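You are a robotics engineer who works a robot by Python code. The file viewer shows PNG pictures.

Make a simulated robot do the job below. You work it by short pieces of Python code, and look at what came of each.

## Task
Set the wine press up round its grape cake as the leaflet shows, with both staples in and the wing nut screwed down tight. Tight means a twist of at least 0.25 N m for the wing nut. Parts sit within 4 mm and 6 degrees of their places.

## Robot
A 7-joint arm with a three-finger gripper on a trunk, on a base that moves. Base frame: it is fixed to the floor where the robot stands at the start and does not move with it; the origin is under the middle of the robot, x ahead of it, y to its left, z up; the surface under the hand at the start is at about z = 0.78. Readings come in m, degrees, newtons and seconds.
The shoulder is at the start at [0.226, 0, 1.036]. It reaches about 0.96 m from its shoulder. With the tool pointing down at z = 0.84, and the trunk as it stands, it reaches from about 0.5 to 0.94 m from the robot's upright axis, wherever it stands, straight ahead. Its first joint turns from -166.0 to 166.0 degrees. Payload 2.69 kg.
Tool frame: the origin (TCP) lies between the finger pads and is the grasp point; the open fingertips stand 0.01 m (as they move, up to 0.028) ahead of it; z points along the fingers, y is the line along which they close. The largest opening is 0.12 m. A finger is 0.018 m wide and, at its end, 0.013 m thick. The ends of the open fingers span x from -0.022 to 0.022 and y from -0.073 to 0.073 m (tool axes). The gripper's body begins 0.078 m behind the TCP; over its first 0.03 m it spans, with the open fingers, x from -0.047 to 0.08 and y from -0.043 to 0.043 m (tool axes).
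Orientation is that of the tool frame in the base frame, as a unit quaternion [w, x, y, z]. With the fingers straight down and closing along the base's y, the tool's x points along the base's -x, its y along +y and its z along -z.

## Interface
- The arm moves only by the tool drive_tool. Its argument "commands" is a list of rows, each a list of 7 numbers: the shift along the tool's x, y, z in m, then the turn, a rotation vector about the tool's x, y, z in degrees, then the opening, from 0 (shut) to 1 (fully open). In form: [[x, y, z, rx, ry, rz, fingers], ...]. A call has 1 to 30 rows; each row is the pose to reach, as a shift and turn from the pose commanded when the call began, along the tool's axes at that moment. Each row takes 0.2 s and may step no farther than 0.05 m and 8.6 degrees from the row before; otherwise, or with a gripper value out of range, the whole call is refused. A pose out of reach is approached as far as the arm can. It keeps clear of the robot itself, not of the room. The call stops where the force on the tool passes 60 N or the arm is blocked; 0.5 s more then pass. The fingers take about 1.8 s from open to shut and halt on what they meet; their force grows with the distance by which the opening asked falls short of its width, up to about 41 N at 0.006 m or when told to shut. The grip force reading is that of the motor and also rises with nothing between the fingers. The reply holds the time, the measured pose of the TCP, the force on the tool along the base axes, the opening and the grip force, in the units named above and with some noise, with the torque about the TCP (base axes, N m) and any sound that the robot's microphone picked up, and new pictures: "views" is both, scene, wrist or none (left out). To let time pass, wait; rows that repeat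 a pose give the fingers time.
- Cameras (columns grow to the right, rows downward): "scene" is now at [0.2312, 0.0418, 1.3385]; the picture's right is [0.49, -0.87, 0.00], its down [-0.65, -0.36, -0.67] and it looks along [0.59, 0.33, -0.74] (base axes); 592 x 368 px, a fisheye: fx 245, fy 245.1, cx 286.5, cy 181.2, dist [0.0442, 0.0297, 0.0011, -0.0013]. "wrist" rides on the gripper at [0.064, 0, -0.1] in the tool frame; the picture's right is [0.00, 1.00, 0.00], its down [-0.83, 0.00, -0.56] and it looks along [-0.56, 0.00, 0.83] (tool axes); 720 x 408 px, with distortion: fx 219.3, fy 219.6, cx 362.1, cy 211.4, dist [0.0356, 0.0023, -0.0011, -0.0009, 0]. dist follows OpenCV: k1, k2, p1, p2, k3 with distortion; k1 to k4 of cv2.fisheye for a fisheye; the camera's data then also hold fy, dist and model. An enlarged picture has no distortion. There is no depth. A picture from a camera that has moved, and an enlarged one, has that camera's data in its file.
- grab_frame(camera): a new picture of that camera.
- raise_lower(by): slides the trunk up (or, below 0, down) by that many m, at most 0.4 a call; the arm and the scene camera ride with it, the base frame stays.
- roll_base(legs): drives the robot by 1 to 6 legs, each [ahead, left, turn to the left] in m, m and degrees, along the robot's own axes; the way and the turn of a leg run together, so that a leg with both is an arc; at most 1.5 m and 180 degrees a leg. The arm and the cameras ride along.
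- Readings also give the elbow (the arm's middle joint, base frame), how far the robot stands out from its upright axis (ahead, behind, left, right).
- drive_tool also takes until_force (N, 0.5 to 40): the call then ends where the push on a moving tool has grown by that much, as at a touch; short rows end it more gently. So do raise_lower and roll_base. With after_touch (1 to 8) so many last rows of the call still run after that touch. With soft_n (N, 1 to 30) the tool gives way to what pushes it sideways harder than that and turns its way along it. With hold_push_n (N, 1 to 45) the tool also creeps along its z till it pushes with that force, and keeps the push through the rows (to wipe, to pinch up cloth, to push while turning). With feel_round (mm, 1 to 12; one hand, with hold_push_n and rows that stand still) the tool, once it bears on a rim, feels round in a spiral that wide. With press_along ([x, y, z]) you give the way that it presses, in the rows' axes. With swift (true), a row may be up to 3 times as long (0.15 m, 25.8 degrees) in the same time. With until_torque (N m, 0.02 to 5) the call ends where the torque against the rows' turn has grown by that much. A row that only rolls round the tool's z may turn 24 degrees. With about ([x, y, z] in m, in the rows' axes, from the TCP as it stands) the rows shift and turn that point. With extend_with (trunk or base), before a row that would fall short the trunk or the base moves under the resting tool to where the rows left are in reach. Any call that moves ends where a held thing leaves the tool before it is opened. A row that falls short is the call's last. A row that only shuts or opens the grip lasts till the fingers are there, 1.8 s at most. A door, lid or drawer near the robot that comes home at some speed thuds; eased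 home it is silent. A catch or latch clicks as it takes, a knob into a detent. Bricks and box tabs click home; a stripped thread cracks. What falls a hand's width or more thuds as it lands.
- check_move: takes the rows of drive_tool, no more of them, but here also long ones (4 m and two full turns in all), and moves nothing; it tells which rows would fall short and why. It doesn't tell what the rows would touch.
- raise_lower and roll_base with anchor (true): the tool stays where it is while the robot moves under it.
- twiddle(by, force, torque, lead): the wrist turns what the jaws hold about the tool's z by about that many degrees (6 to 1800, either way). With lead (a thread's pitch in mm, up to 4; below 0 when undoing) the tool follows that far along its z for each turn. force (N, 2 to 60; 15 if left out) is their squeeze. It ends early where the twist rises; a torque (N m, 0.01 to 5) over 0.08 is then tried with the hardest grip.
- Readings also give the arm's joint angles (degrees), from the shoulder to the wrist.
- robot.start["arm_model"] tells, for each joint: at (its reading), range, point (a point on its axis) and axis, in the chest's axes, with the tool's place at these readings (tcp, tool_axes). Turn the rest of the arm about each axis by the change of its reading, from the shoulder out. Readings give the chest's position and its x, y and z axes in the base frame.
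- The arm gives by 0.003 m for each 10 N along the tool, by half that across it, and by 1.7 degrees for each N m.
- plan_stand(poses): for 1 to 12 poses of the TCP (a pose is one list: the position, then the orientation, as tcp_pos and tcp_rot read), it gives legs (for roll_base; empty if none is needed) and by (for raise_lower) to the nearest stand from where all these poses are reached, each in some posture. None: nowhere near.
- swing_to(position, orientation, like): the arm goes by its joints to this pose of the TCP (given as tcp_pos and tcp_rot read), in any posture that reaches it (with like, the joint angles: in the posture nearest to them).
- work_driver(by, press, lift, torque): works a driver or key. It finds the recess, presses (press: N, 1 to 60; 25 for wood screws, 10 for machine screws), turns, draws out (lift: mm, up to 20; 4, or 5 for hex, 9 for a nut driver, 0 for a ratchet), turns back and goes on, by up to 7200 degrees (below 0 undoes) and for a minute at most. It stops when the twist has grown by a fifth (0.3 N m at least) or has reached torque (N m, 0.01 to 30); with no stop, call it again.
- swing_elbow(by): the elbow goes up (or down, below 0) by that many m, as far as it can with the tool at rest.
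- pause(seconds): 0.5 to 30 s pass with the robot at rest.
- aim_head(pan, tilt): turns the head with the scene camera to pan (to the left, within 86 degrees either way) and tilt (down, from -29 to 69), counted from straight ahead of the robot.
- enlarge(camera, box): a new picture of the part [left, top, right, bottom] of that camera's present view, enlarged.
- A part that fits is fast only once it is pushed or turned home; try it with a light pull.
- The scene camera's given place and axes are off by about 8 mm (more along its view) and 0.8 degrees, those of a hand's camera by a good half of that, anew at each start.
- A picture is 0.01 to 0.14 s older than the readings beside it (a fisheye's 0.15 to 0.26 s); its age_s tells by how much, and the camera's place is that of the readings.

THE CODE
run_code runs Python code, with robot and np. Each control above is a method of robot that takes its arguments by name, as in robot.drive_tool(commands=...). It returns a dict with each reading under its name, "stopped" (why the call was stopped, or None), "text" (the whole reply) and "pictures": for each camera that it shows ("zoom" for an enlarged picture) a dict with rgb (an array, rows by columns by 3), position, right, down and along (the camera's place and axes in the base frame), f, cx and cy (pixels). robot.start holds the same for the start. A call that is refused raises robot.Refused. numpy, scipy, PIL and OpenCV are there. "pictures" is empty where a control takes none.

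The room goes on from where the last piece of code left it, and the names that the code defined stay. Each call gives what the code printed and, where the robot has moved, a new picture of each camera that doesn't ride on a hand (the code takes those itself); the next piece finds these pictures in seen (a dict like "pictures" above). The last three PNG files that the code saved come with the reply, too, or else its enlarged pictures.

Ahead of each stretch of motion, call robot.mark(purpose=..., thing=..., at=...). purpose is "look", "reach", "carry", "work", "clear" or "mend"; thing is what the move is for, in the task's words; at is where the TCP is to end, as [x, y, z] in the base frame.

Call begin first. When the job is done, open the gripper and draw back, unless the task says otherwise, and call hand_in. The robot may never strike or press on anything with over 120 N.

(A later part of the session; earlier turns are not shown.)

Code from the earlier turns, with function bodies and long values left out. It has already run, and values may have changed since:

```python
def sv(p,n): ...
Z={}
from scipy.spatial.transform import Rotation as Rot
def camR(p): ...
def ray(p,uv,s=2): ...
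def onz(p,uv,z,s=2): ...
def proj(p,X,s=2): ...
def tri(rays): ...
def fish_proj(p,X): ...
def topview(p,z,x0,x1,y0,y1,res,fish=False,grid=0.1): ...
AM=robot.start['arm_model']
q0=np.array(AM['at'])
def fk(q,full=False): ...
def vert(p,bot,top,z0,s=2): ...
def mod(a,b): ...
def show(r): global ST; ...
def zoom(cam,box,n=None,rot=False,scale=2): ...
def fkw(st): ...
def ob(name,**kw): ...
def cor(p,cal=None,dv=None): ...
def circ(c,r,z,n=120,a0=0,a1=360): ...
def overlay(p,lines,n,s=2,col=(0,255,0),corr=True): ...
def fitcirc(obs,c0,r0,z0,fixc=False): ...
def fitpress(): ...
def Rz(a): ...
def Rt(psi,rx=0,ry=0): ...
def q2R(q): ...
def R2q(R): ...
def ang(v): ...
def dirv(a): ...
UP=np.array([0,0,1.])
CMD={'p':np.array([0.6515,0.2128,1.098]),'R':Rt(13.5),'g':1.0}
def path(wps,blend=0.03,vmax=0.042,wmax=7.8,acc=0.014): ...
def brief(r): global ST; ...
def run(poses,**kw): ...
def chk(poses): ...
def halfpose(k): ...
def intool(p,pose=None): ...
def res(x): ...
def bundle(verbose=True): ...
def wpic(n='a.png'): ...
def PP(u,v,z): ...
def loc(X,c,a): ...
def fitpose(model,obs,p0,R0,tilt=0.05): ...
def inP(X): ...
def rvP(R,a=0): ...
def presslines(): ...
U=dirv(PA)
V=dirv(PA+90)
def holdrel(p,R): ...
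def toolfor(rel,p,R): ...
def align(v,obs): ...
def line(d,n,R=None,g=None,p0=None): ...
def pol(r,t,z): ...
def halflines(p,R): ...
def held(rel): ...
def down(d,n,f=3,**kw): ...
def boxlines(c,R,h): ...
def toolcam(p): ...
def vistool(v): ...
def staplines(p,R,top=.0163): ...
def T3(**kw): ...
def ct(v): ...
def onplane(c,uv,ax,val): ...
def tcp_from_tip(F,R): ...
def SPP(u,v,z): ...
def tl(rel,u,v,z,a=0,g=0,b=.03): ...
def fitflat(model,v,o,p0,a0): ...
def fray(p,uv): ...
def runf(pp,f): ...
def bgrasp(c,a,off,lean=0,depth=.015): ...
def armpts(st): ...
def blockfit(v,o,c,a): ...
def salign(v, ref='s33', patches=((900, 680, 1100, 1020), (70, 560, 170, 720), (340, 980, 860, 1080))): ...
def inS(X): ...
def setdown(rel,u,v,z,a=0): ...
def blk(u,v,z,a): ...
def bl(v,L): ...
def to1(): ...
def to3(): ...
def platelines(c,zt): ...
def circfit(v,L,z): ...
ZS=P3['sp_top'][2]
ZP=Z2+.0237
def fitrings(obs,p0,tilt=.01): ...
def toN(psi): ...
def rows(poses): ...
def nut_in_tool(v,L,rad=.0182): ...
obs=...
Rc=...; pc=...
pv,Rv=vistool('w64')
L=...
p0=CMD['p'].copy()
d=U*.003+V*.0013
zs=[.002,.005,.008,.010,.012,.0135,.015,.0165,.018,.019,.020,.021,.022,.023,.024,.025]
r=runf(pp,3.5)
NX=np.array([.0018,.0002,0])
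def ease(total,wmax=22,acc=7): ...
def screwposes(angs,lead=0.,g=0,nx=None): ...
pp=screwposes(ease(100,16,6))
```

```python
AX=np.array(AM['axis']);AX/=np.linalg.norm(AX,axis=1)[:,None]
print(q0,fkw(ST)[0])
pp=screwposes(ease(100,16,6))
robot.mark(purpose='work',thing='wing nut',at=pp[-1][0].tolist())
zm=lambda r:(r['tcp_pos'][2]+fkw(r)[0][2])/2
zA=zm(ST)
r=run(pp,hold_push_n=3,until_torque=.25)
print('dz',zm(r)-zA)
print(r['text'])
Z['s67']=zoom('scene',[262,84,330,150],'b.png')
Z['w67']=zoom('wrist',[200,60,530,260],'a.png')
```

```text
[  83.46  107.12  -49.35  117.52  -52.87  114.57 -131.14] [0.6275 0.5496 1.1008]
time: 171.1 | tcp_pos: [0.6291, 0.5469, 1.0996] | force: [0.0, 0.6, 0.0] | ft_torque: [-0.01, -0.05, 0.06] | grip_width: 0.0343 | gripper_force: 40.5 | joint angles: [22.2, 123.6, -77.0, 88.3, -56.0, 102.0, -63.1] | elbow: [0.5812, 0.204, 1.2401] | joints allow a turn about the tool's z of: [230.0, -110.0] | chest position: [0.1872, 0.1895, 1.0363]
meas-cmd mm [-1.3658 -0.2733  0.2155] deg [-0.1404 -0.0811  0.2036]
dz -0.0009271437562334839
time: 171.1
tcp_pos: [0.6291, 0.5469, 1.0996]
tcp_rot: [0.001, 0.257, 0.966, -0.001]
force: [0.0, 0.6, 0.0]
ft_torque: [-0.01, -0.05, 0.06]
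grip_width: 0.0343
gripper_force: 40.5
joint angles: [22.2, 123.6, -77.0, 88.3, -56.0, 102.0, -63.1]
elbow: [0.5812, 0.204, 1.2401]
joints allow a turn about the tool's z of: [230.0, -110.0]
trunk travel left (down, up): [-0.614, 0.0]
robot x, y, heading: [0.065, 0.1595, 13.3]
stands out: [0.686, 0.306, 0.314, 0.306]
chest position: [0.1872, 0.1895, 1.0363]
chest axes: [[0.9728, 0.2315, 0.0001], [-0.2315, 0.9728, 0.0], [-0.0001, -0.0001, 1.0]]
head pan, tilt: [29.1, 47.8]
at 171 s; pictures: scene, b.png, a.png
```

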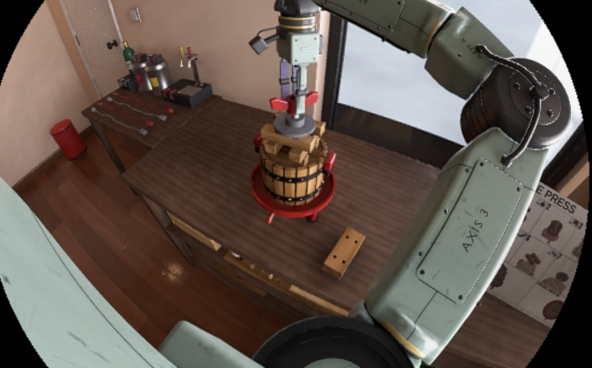

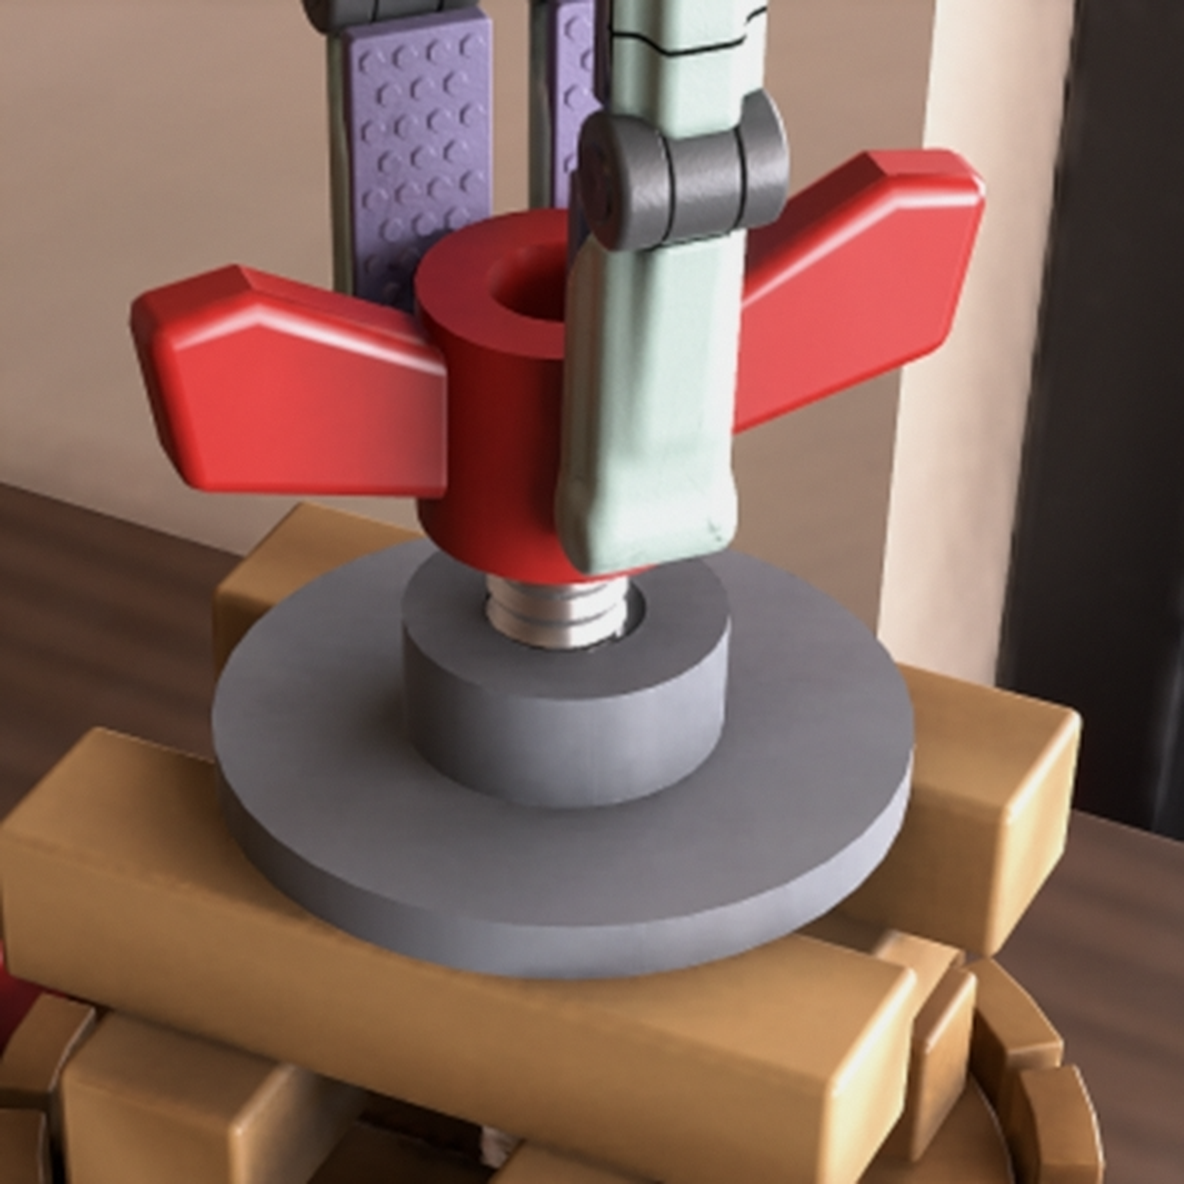

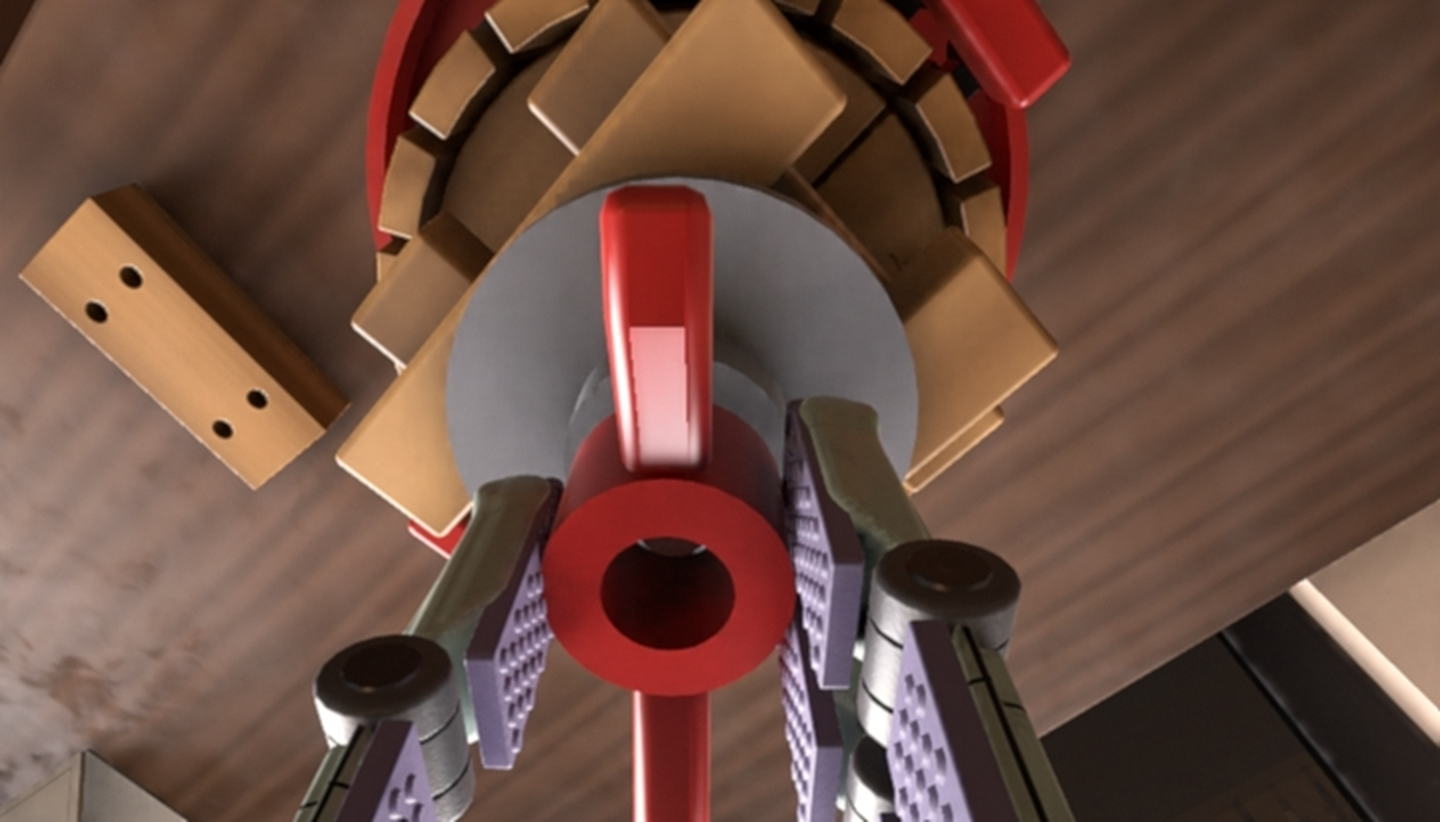

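```python
CMD['p'][2]+=zm(ST)-zA
pp=screwposes(ease(220,22,7))
robot.mark(purpose='work',thing='wing nut',at=(pp[-1][0]-UP*.0024).tolist())
zB=zm(ST)
r=run(pp,hold_push_n=3,until_torque=.25)
CMD['p'][2]+=zm(ST)-zB
print('dz',zm(r)-zA)
print(r['text'])
Z['s68']=zoom('scene',[262,84,330,150],'b.png')
Z['w68']=zoom('wrist',[200,60,530,260],'a.png')
```

```text
time: 174.2 | tcp_pos: [0.627, 0.549, 1.0974] | force: [-0.7, -1.7, 0.4] | ft_torque: [-0.01, 0.0, 0.02] | grip_width: 0.0343 | gripper_force: 40.3 | joint angles: [22.5, 124.9, -78.3, 88.8, -54.7, 100.2, 156.6] | elbow: [0.5778, 0.2019, 1.2472] | joints allow a turn about the tool's z of: [10.0, -330.0] | chest position: [0.1873, 0.1896, 1.0363]
meas-cmd mm [-1.5792 -1.0064 -1.0573] deg [0.1595 0.0281 0.1098]
dz -0.0032579883665722065
time: 174.2
tcp_pos: [0.627, 0.549, 1.0974]
tcp_rot: [-0.001, 0.82, -0.573, -0.001]
force: [-0.7, -1.7, 0.4]
ft_torque: [-0.01, 0.0, 0.02]
grip_width: 0.0343
gripper_force: 40.3
joint angles: [22.5, 124.9, -78.3, 88.8, -54.7, 100.2, 156.6]
elbow: [0.5778, 0.2019, 1.2472]
joints allow a turn about the tool's z of: [10.0, -330.0]
trunk travel left (down, up): [-0.614, 0.0]
robot x, y, heading: [0.065, 0.1595, 13.3]
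stands out: [0.682, 0.306, 0.306, 0.306]
chest position: [0.1873, 0.1896, 1.0363]
chest axes: [[0.9728, 0.2315, 0.0], [-0.2315, 0.9728, 0.0], [0.0001, 0.0, 1.0]]
head pan, tilt: [29.1, 47.8]
at 174 s; pictures: scene, b.png, a.png
```

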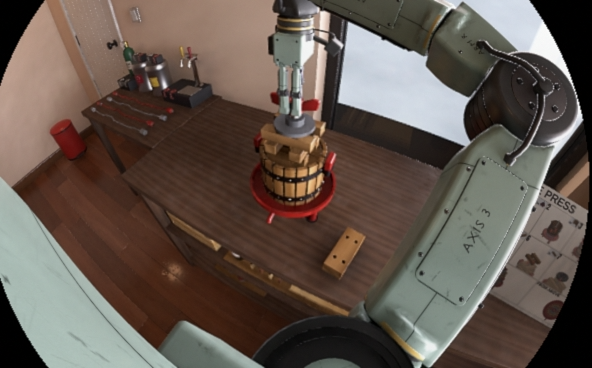

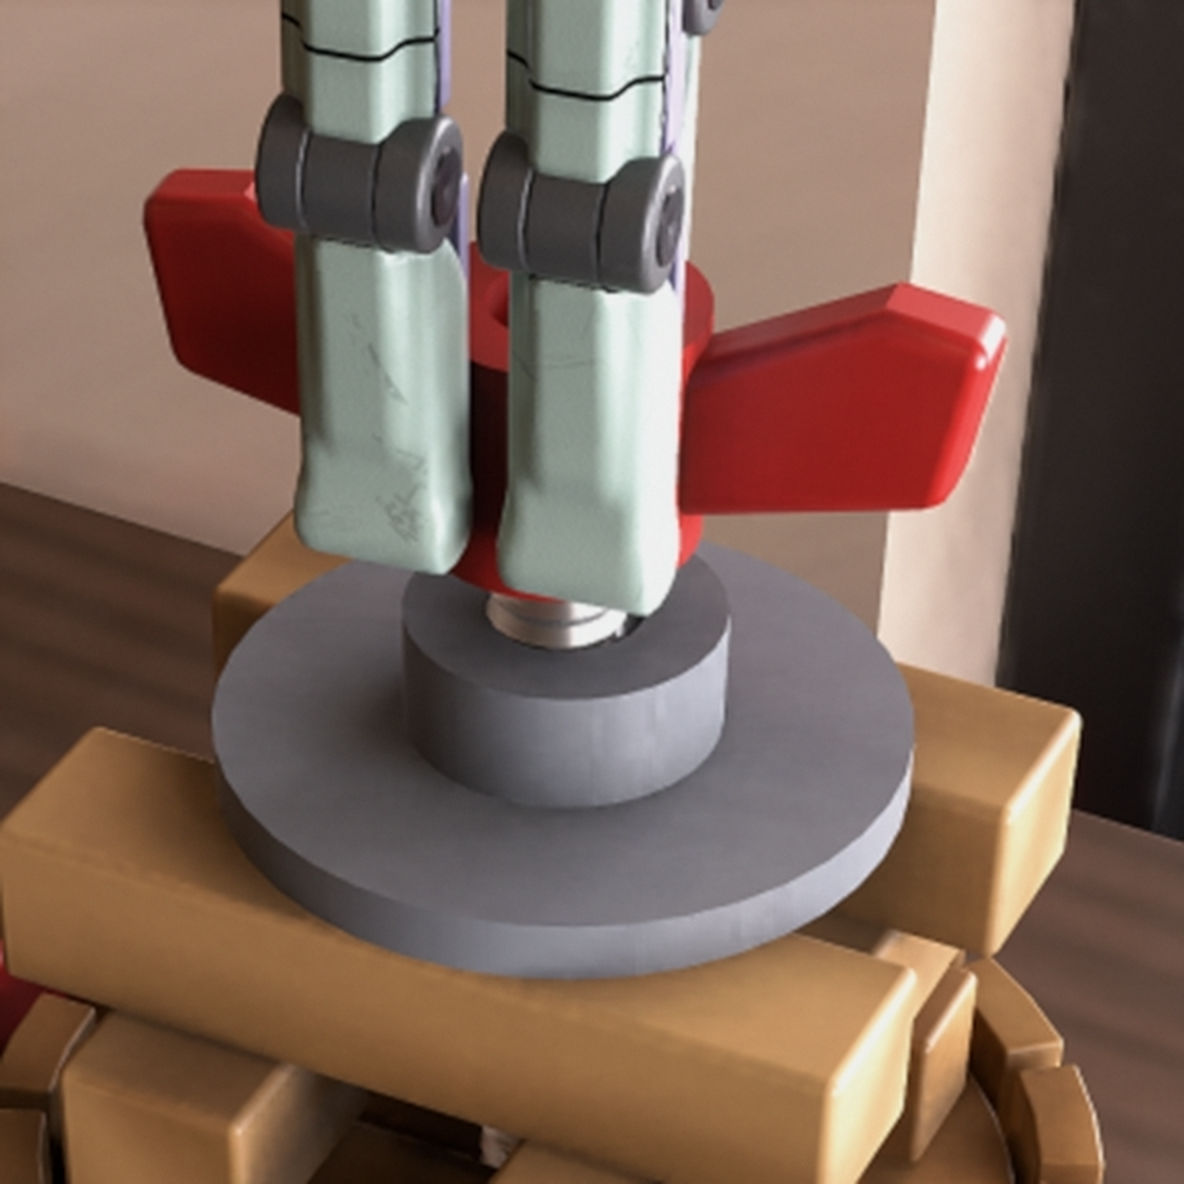

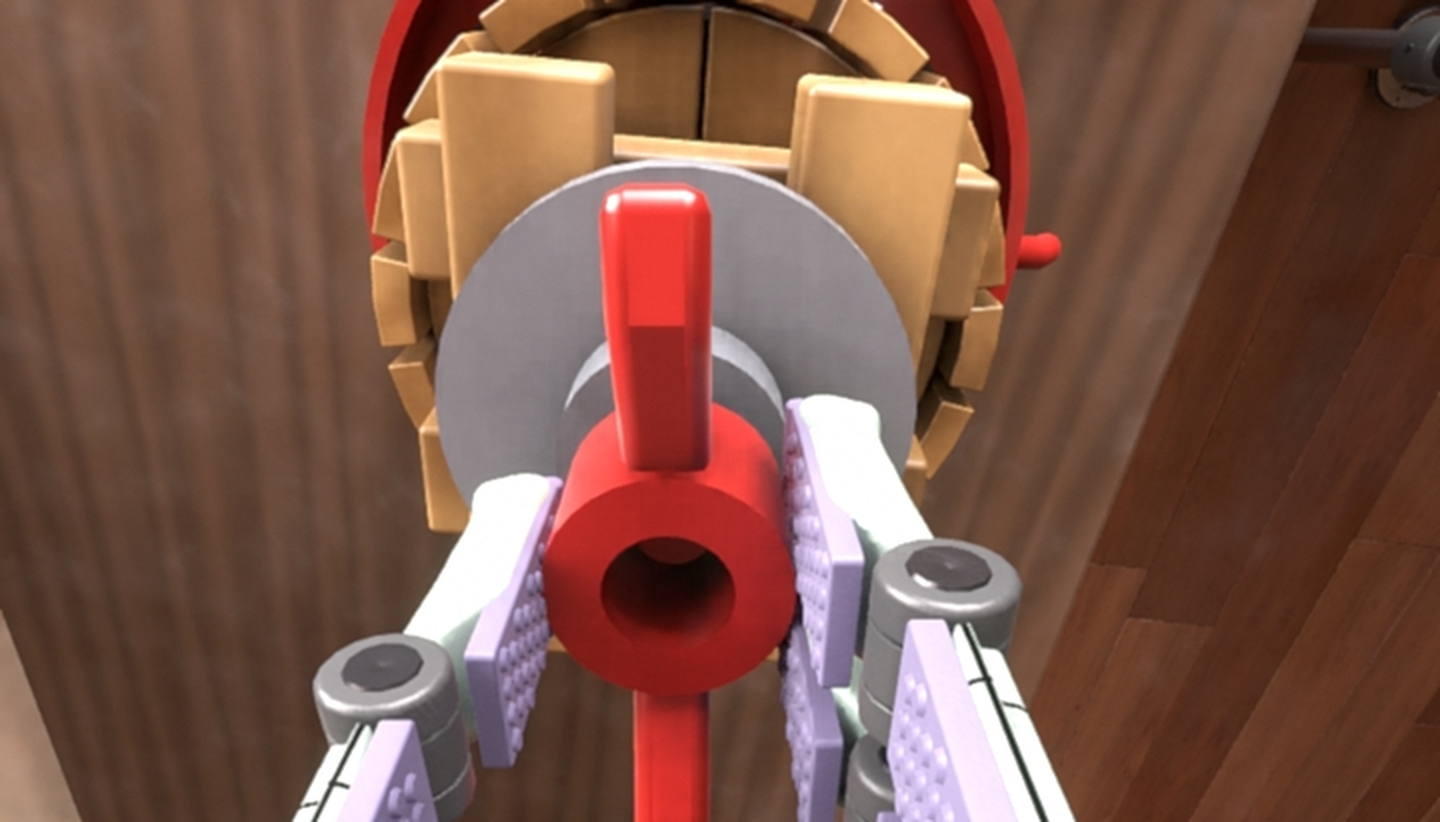

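```python
def regrip(nx=np.zeros(3),back=180):
    p0=CMD['p'].copy();R0=CMD['R'].copy();p1=p0+R0@nx
    th=np.array([5,14,27,42,58,78,100,122,143,160,172,178,180])*back/180
    pp=[(p0,R0,.45)]
    for i,a in enumerate(th):
        pp.append((p0+(p1-p0)*min(1,a/58),R0@Rot.from_rotvec([0,0,-np.radians(a)]).as_matrix(),1 if i<10 else 0))
    pp.append((p1,pp[-1][1],0))
    robot.mark(purpose='work',thing='wing nut',at=p1.tolist())
    return run(pp)
def stroke(a=180,tq=.2,wmax=22,acc=7):
    pp=screwposes(ease(a,wmax,acc),lead=.004,nx=np.zeros(3))
    robot.mark(purpose='work',thing='wing nut',at=pp[-1][0].tolist())
    return run(pp,until_torque=tq)
r=regrip(NX)
Z['w69']=zoom('wrist',[200,60,530,260],'a.png')
if not r['stopped'] and .032<r['grip_width']<.037 and np.linalg.norm(r['force'])<10:
    r=stroke()
print('dz',zm(r)-zA)
Z['s69']=zoom('scene',[262,84,330,150],'b.png')
Z['w69b']=zoom('wrist',[200,60,530,260],'c.png')
```

```text
time: 178.1 | tcp_pos: [0.6283, 0.5492, 1.0969] | force: [-1.3, 0.0, -0.4] | ft_torque: [0.0, -0.05, -0.05] | grip_width: 0.0343 | gripper_force: 9.2 | joint angles: [18.5, 112.7, -67.3, 89.1, -65.9, 111.1, -16.8] | elbow: [0.6118, 0.2134, 1.1865] | joints allow a turn about the tool's z of: [190.0, -150.0] | chest position: [0.1873, 0.1896, 1.0363]
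meas-cmd mm [-0.7069  0.9535  0.7735] deg [ 0.0939 -0.0658  0.0441]
time: 180.7 | tcp_pos: [0.6283, 0.5478, 1.0946] | force: [1.7, -2.1, 0.3] | ft_torque: [-0.04, -0.02, 0.03] | grip_width: 0.0343 | gripper_force: 40.8 | joint angles: [21.5, 120.3, -74.4, 89.2, -59.0, 104.0, 159.3] | elbow: [0.593, 0.2034, 1.2274] | joints allow a turn about the tool's z of: [10.0, -330.0] | chest position: [0.1874, 0.1894, 1.0364]
meas-cmd mm [-0.7069 -0.4465  0.4735] deg [-0.2534  0.0376 -0.0497]
dz -0.005837115101019474
at 181 s; pictures: scene, a.png, b.png, c.png
```

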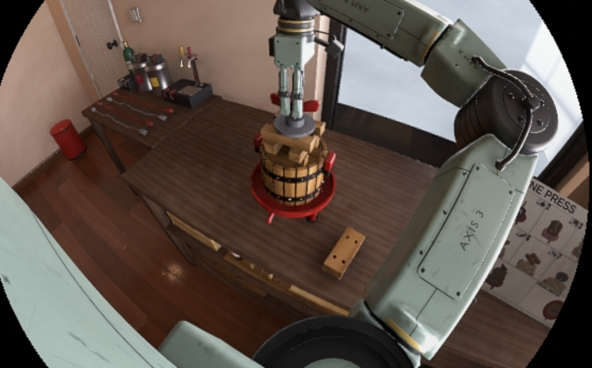

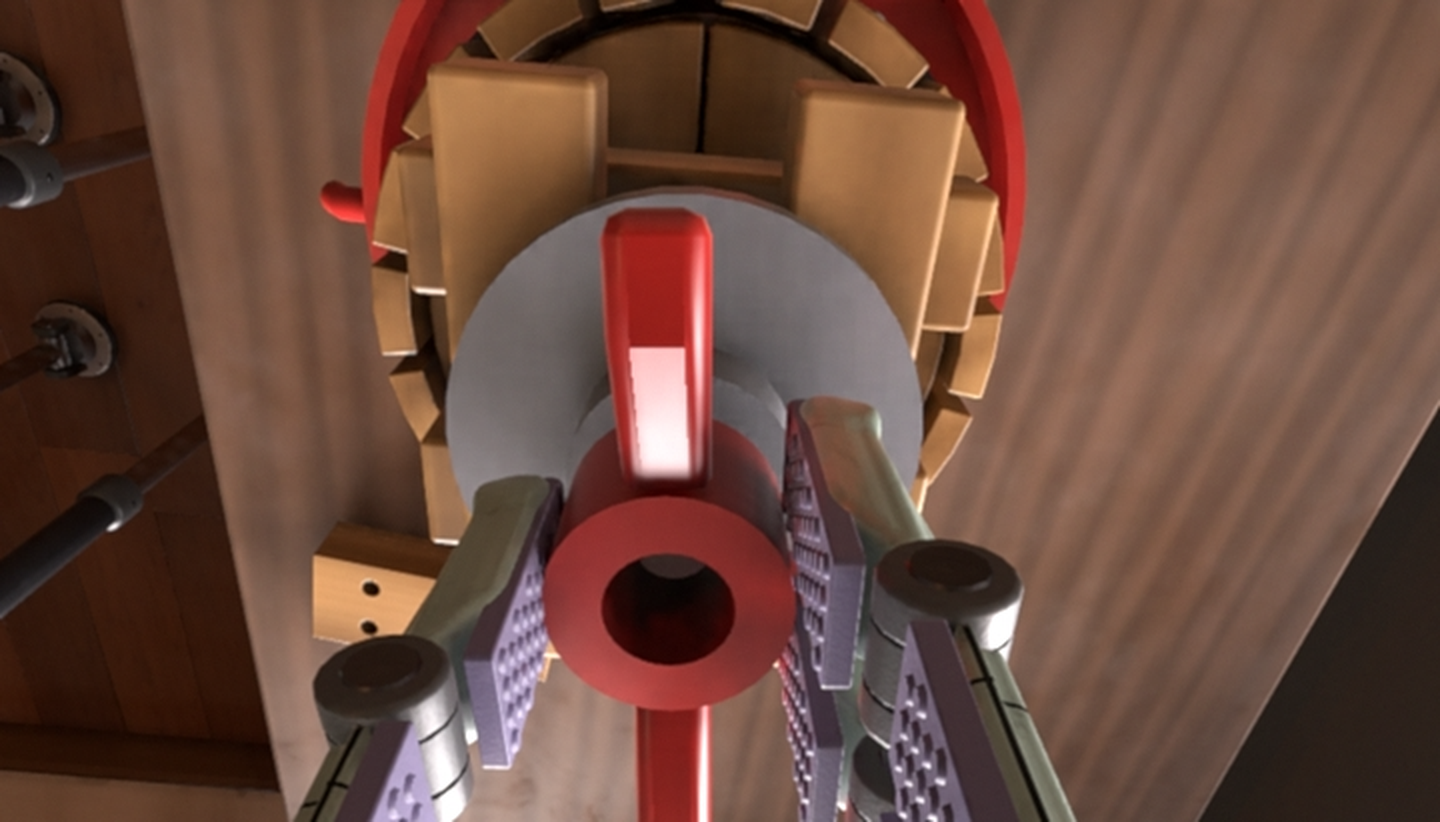

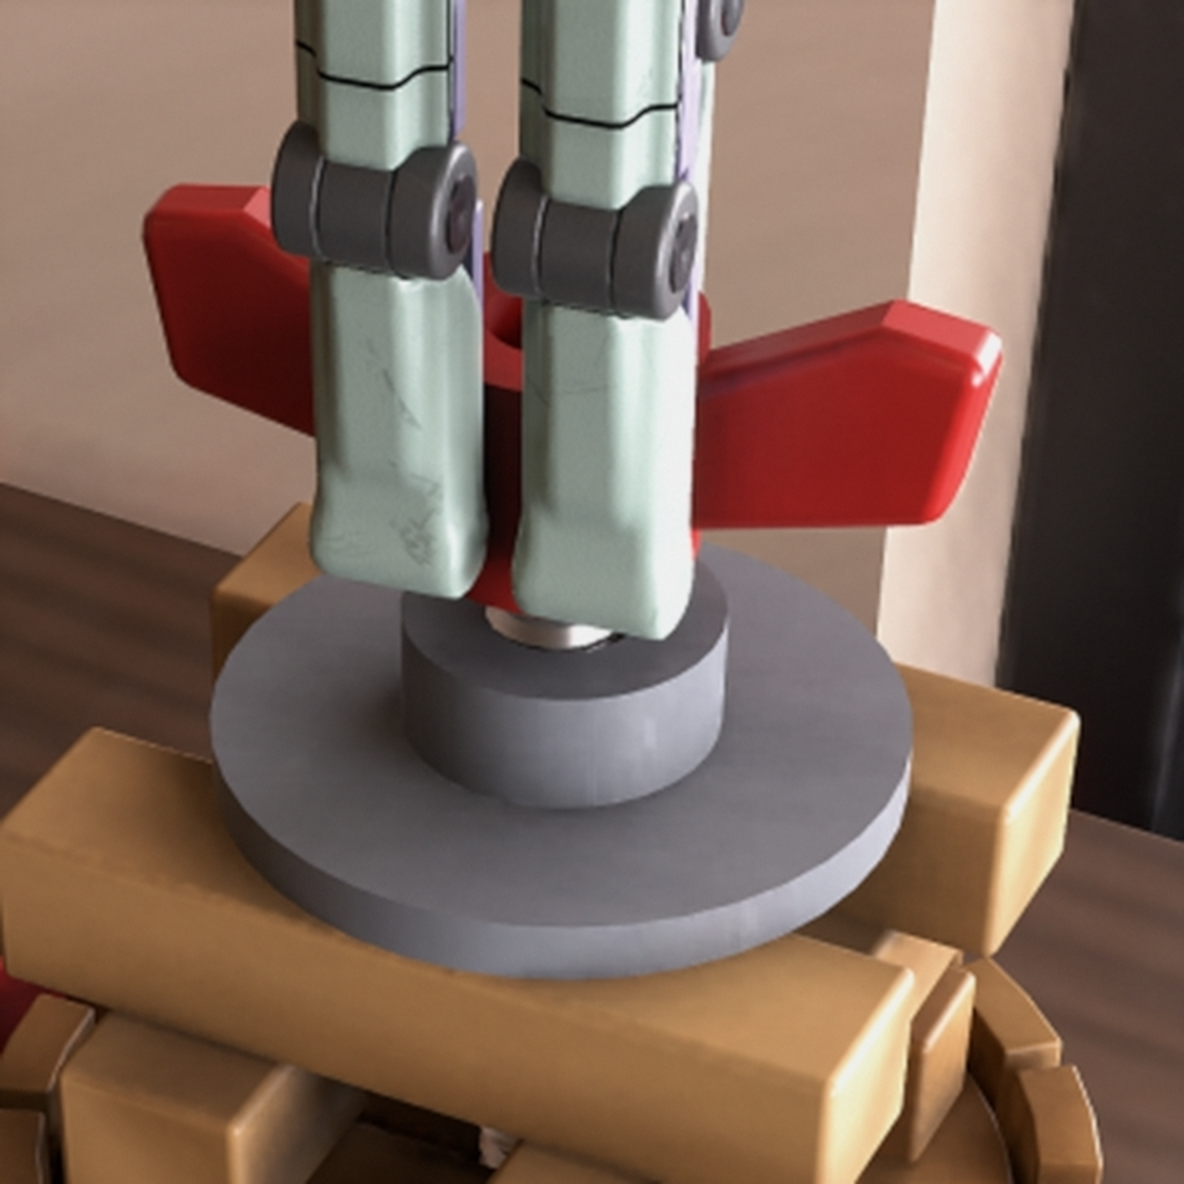

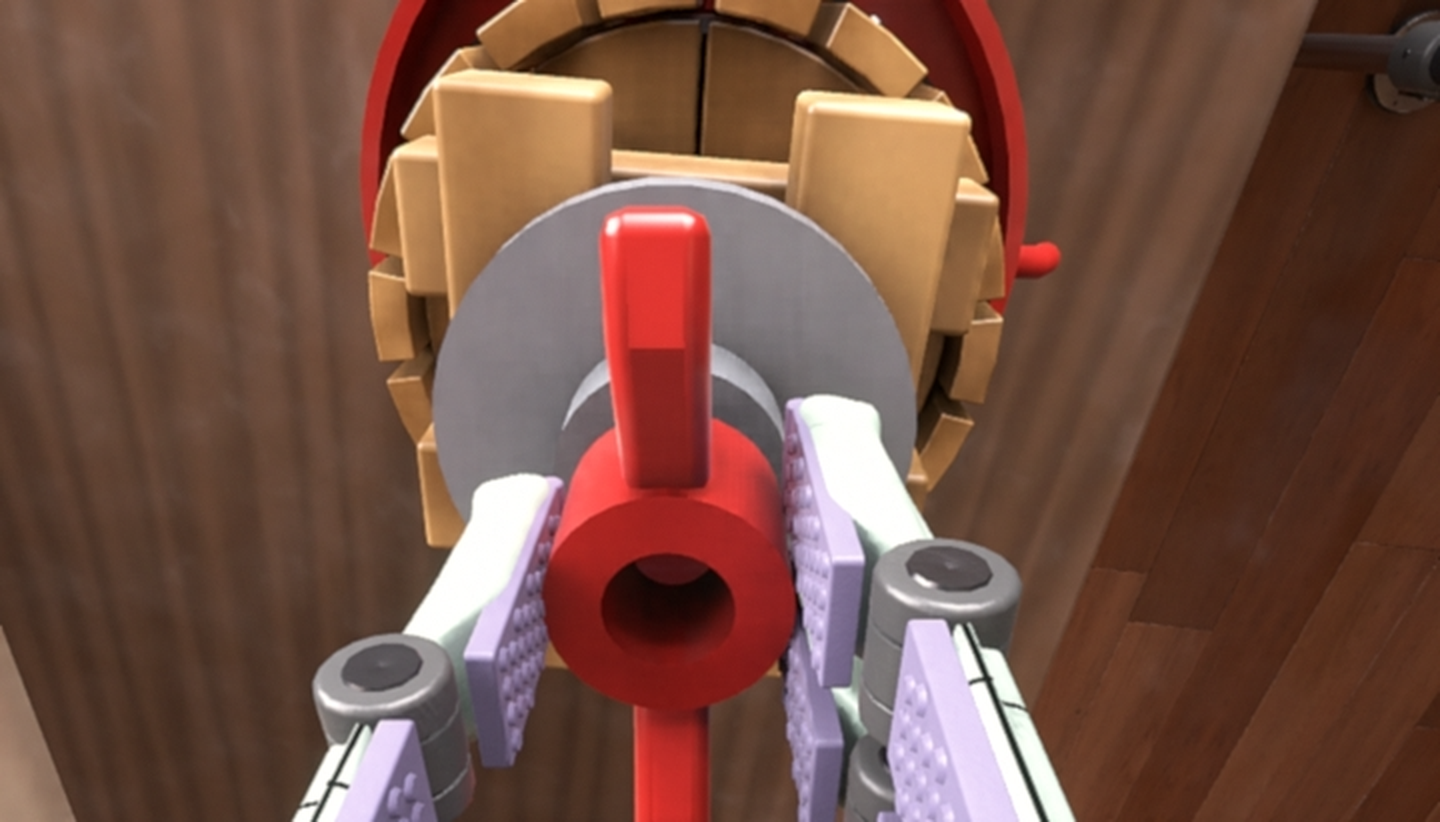

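```python
for k in range(3):
    r=regrip()
    if r['stopped'] or not .032<r['grip_width']<.037 or np.linalg.norm(r['force'])>10: break
    r=stroke()
    if r['stopped'] or np.linalg.norm(r['force'])>10: break
print(k,'dz',zm(r)-zA)
Z['s70']=zoom('scene',[262,84,330,150],'b.png')
Z['w70']=zoom('wrist',[200,60,530,260],'c.png')
```

```text
time: 184.6 | tcp_pos: [0.6277, 0.5481, 1.0939] | force: [-0.1, 0.1, 0.9] | ft_torque: [-0.02, 0.01, 0.06] | grip_width: 0.0343 | gripper_force: 8.5 | joint angles: [18.5, 112.5, -67.4, 89.3, -66.2, 111.0, -16.6] | elbow: [0.612, 0.2121, 1.188] | joints allow a turn about the tool's z of: [190.0, -150.0] | chest position: [0.1873, 0.1896, 1.0359]
meas-cmd mm [-1.3069 -0.1465 -0.2265] deg [ 0.122  -0.2253 -0.0497]
time: 187.2 | tcp_pos: [0.6282, 0.5465, 1.0926] | force: [2.5, -0.9, 0.3] | ft_torque: [-0.12, 0.15, 0.04] | grip_width: 0.0343 | gripper_force: 40.8 | joint angles: [21.9, 121.0, -75.3, 89.5, -58.2, 103.0, 159.0] | elbow: [0.5887, 0.204, 1.2286] | joints allow a turn about the tool's z of: [10.0, -330.0] | chest position: [0.1875, 0.1895, 1.0363]
meas-cmd mm [-0.8069 -1.7465  0.4735] deg [-0.122   0.2253 -0.2094]
time: 191.1 | tcp_pos: [0.6264, 0.5494, 1.0926] | force: [-2.3, -1.4, 0.8] | ft_torque: [-0.09, 0.12, 0.03] | grip_width: 0.0343 | gripper_force: 10.6 | joint angles: [18.3, 112.0, -67.4, 89.4, -66.5, 111.2, -16.5] | elbow: [0.6152, 0.2179, 1.1846] | joints allow a turn about the tool's z of: [190.0, -150.0] | chest position: [0.1873, 0.1894, 1.0368]
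meas-cmd mm [-2.6069  1.1535  0.4735] deg [-0.1596 -0.0281 -0.0497]
time: 193.7 | tcp_pos: [0.6275, 0.5476, 1.0892] | force: [0.4, -3.6, -0.1] | ft_torque: [-0.01, -0.01, 0.04] | grip_width: 0.0343 | gripper_force: 40.6 | joint angles: [22.3, 121.5, -75.8, 90.0, -57.8, 102.1, 158.9] | elbow: [0.5905, 0.2003, 1.2328] | joints allow a turn about the tool's z of: [10.0, -330.0] | chest position: [0.1874, 0.1894, 1.0363]
meas-cmd mm [-1.5069 -0.6465 -0.9265] deg [-0.0657 -0.0938 -0.3031]
time: 198.0 | tcp_pos: [0.6268, 0.5489, 1.0903] | force: [3.3, 2.4, 0.1] | ft_torque: [0.05, -0.09, -0.01] | grip_width: 0.0343 | gripper_force: 4.7 | joint angles: [18.7, 112.4, -67.7, 89.8, -66.3, 110.8, -16.9] | elbow: [0.6139, 0.2154, 1.1864] | joints allow a turn about the tool's z of: [190.0, -150.0] | chest position: [0.1873, 0.1896, 1.0361]
meas-cmd mm [-2.2069  0.6535  0.1735] deg [-0.1314 -0.1876  0.2693]
time: 200.6 | tcp_pos: [0.6269, 0.5473, 1.0887] | force: [1.6, -0.1, 1.1] | ft_torque: [-0.02, -0.02, 0.07] | grip_width: 0.0343 | gripper_force: 40.8 | joint angles: [22.2, 121.7, -76.5, 90.0, -57.5, 101.6, 158.5] | elbow: [0.5908, 0.2025, 1.2324] | joints allow a turn about the tool's z of: [10.0, -330.0] | chest position: [0.1871, 0.1901, 1.0383]
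meas-cmd mm [-2.1069 -0.9465  0.5735] deg [-0.1877  0.1314 -0.0497]
2 dz -0.01150959029046228
at 201 s; pictures: scene, b.png, c.png
```

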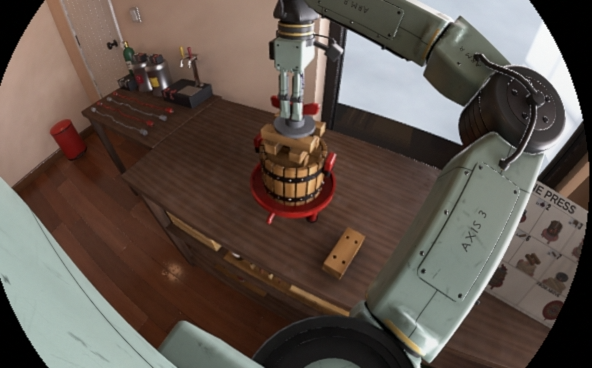

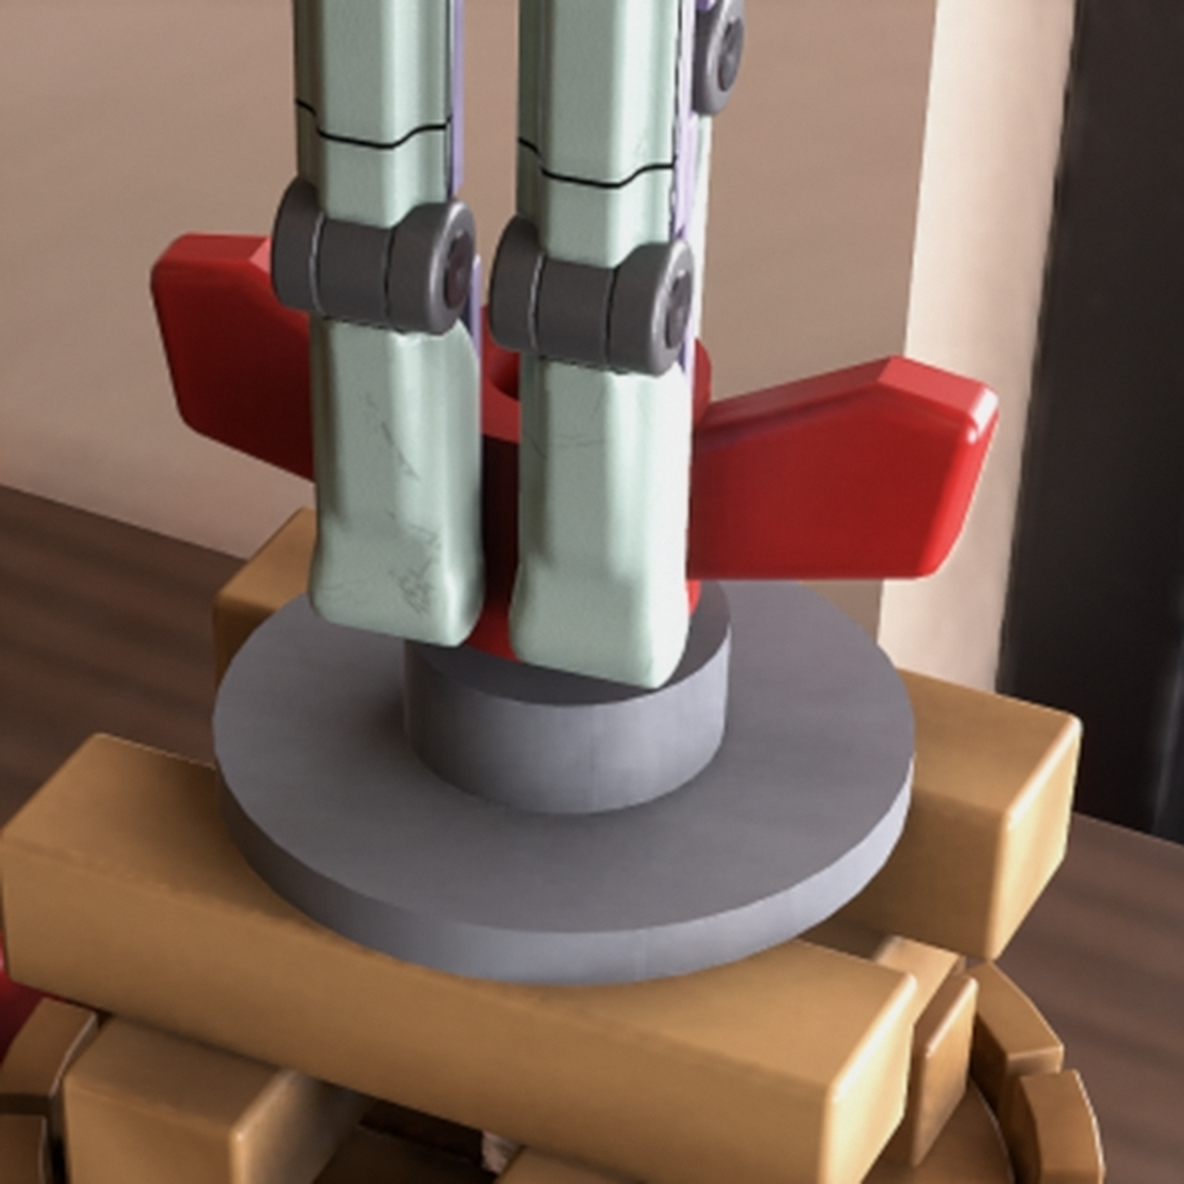

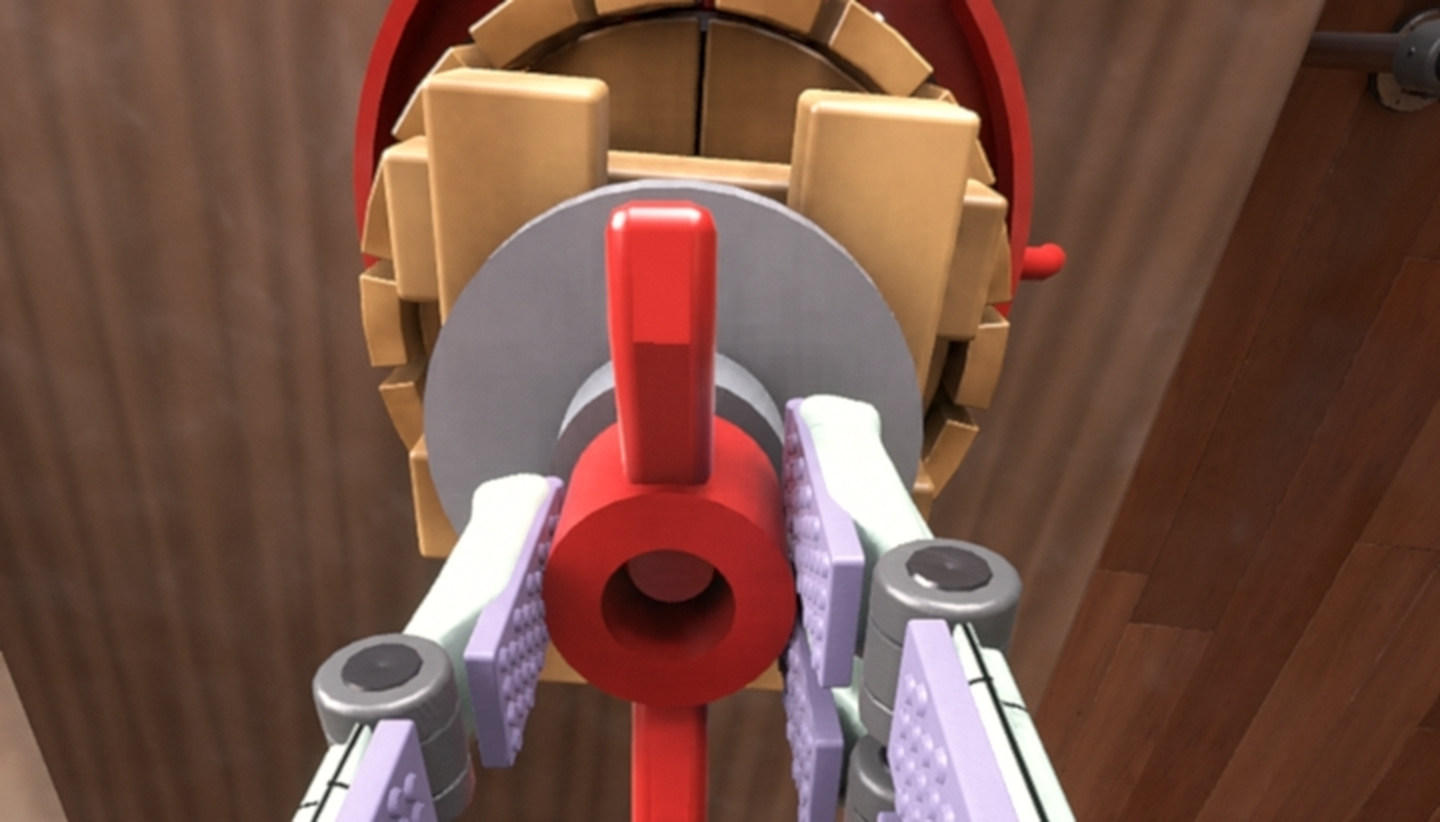

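```python
r=regrip()
if not (r['stopped'] or not .032<r['grip_width']<.037 or np.linalg.norm(r['force'])>10):
    r=stroke(wmax=18)
print('dz',zm(r)-zA)
Z['s71']=zoom('scene',[272,98,320,142],'b.png')
Z['w71']=zoom('wrist',[200,60,530,260],'c.png')
```

```text
time: 204.5 | tcp_pos: [0.6269, 0.5475, 1.0883] | force: [-0.8, -0.4, -0.1] | ft_torque: [-0.01, 0.03, 0.01] | grip_width: 0.0343 | gripper_force: 8.8 | joint angles: [18.1, 110.9, -66.7, 89.9, -67.5, 111.9, -16.0] | elbow: [0.6173, 0.2166, 1.1779] | joints allow a turn about the tool's z of: [190.0, -150.0] | chest position: [0.1867, 0.1883, 1.0363]
meas-cmd mm [-2.1069 -0.7465  0.1735] deg [-0.1314 -0.1877 -0.0497]
time: 207.5 | tcp_pos: [0.6276, 0.548, 1.0865] | force: [-0.1, -5.3, -0.3] | ft_torque: [0.05, -0.16, 0.05] | grip_width: 0.0343 | gripper_force: 41.0 | joint angles: [22.1, 120.9, -75.8, 90.4, -58.4, 102.0, 159.3] | elbow: [0.5923, 0.2018, 1.2302] | joints allow a turn about the tool's z of: [10.0, -330.0] | chest position: [0.1868, 0.1881, 1.0367]
meas-cmd mm [-1.4069 -0.2465  0.3735] deg [ 0.0281 -0.1595 -0.3031]
dz -0.014030648378386523
at 207 s; pictures: scene, b.png, c.png
```

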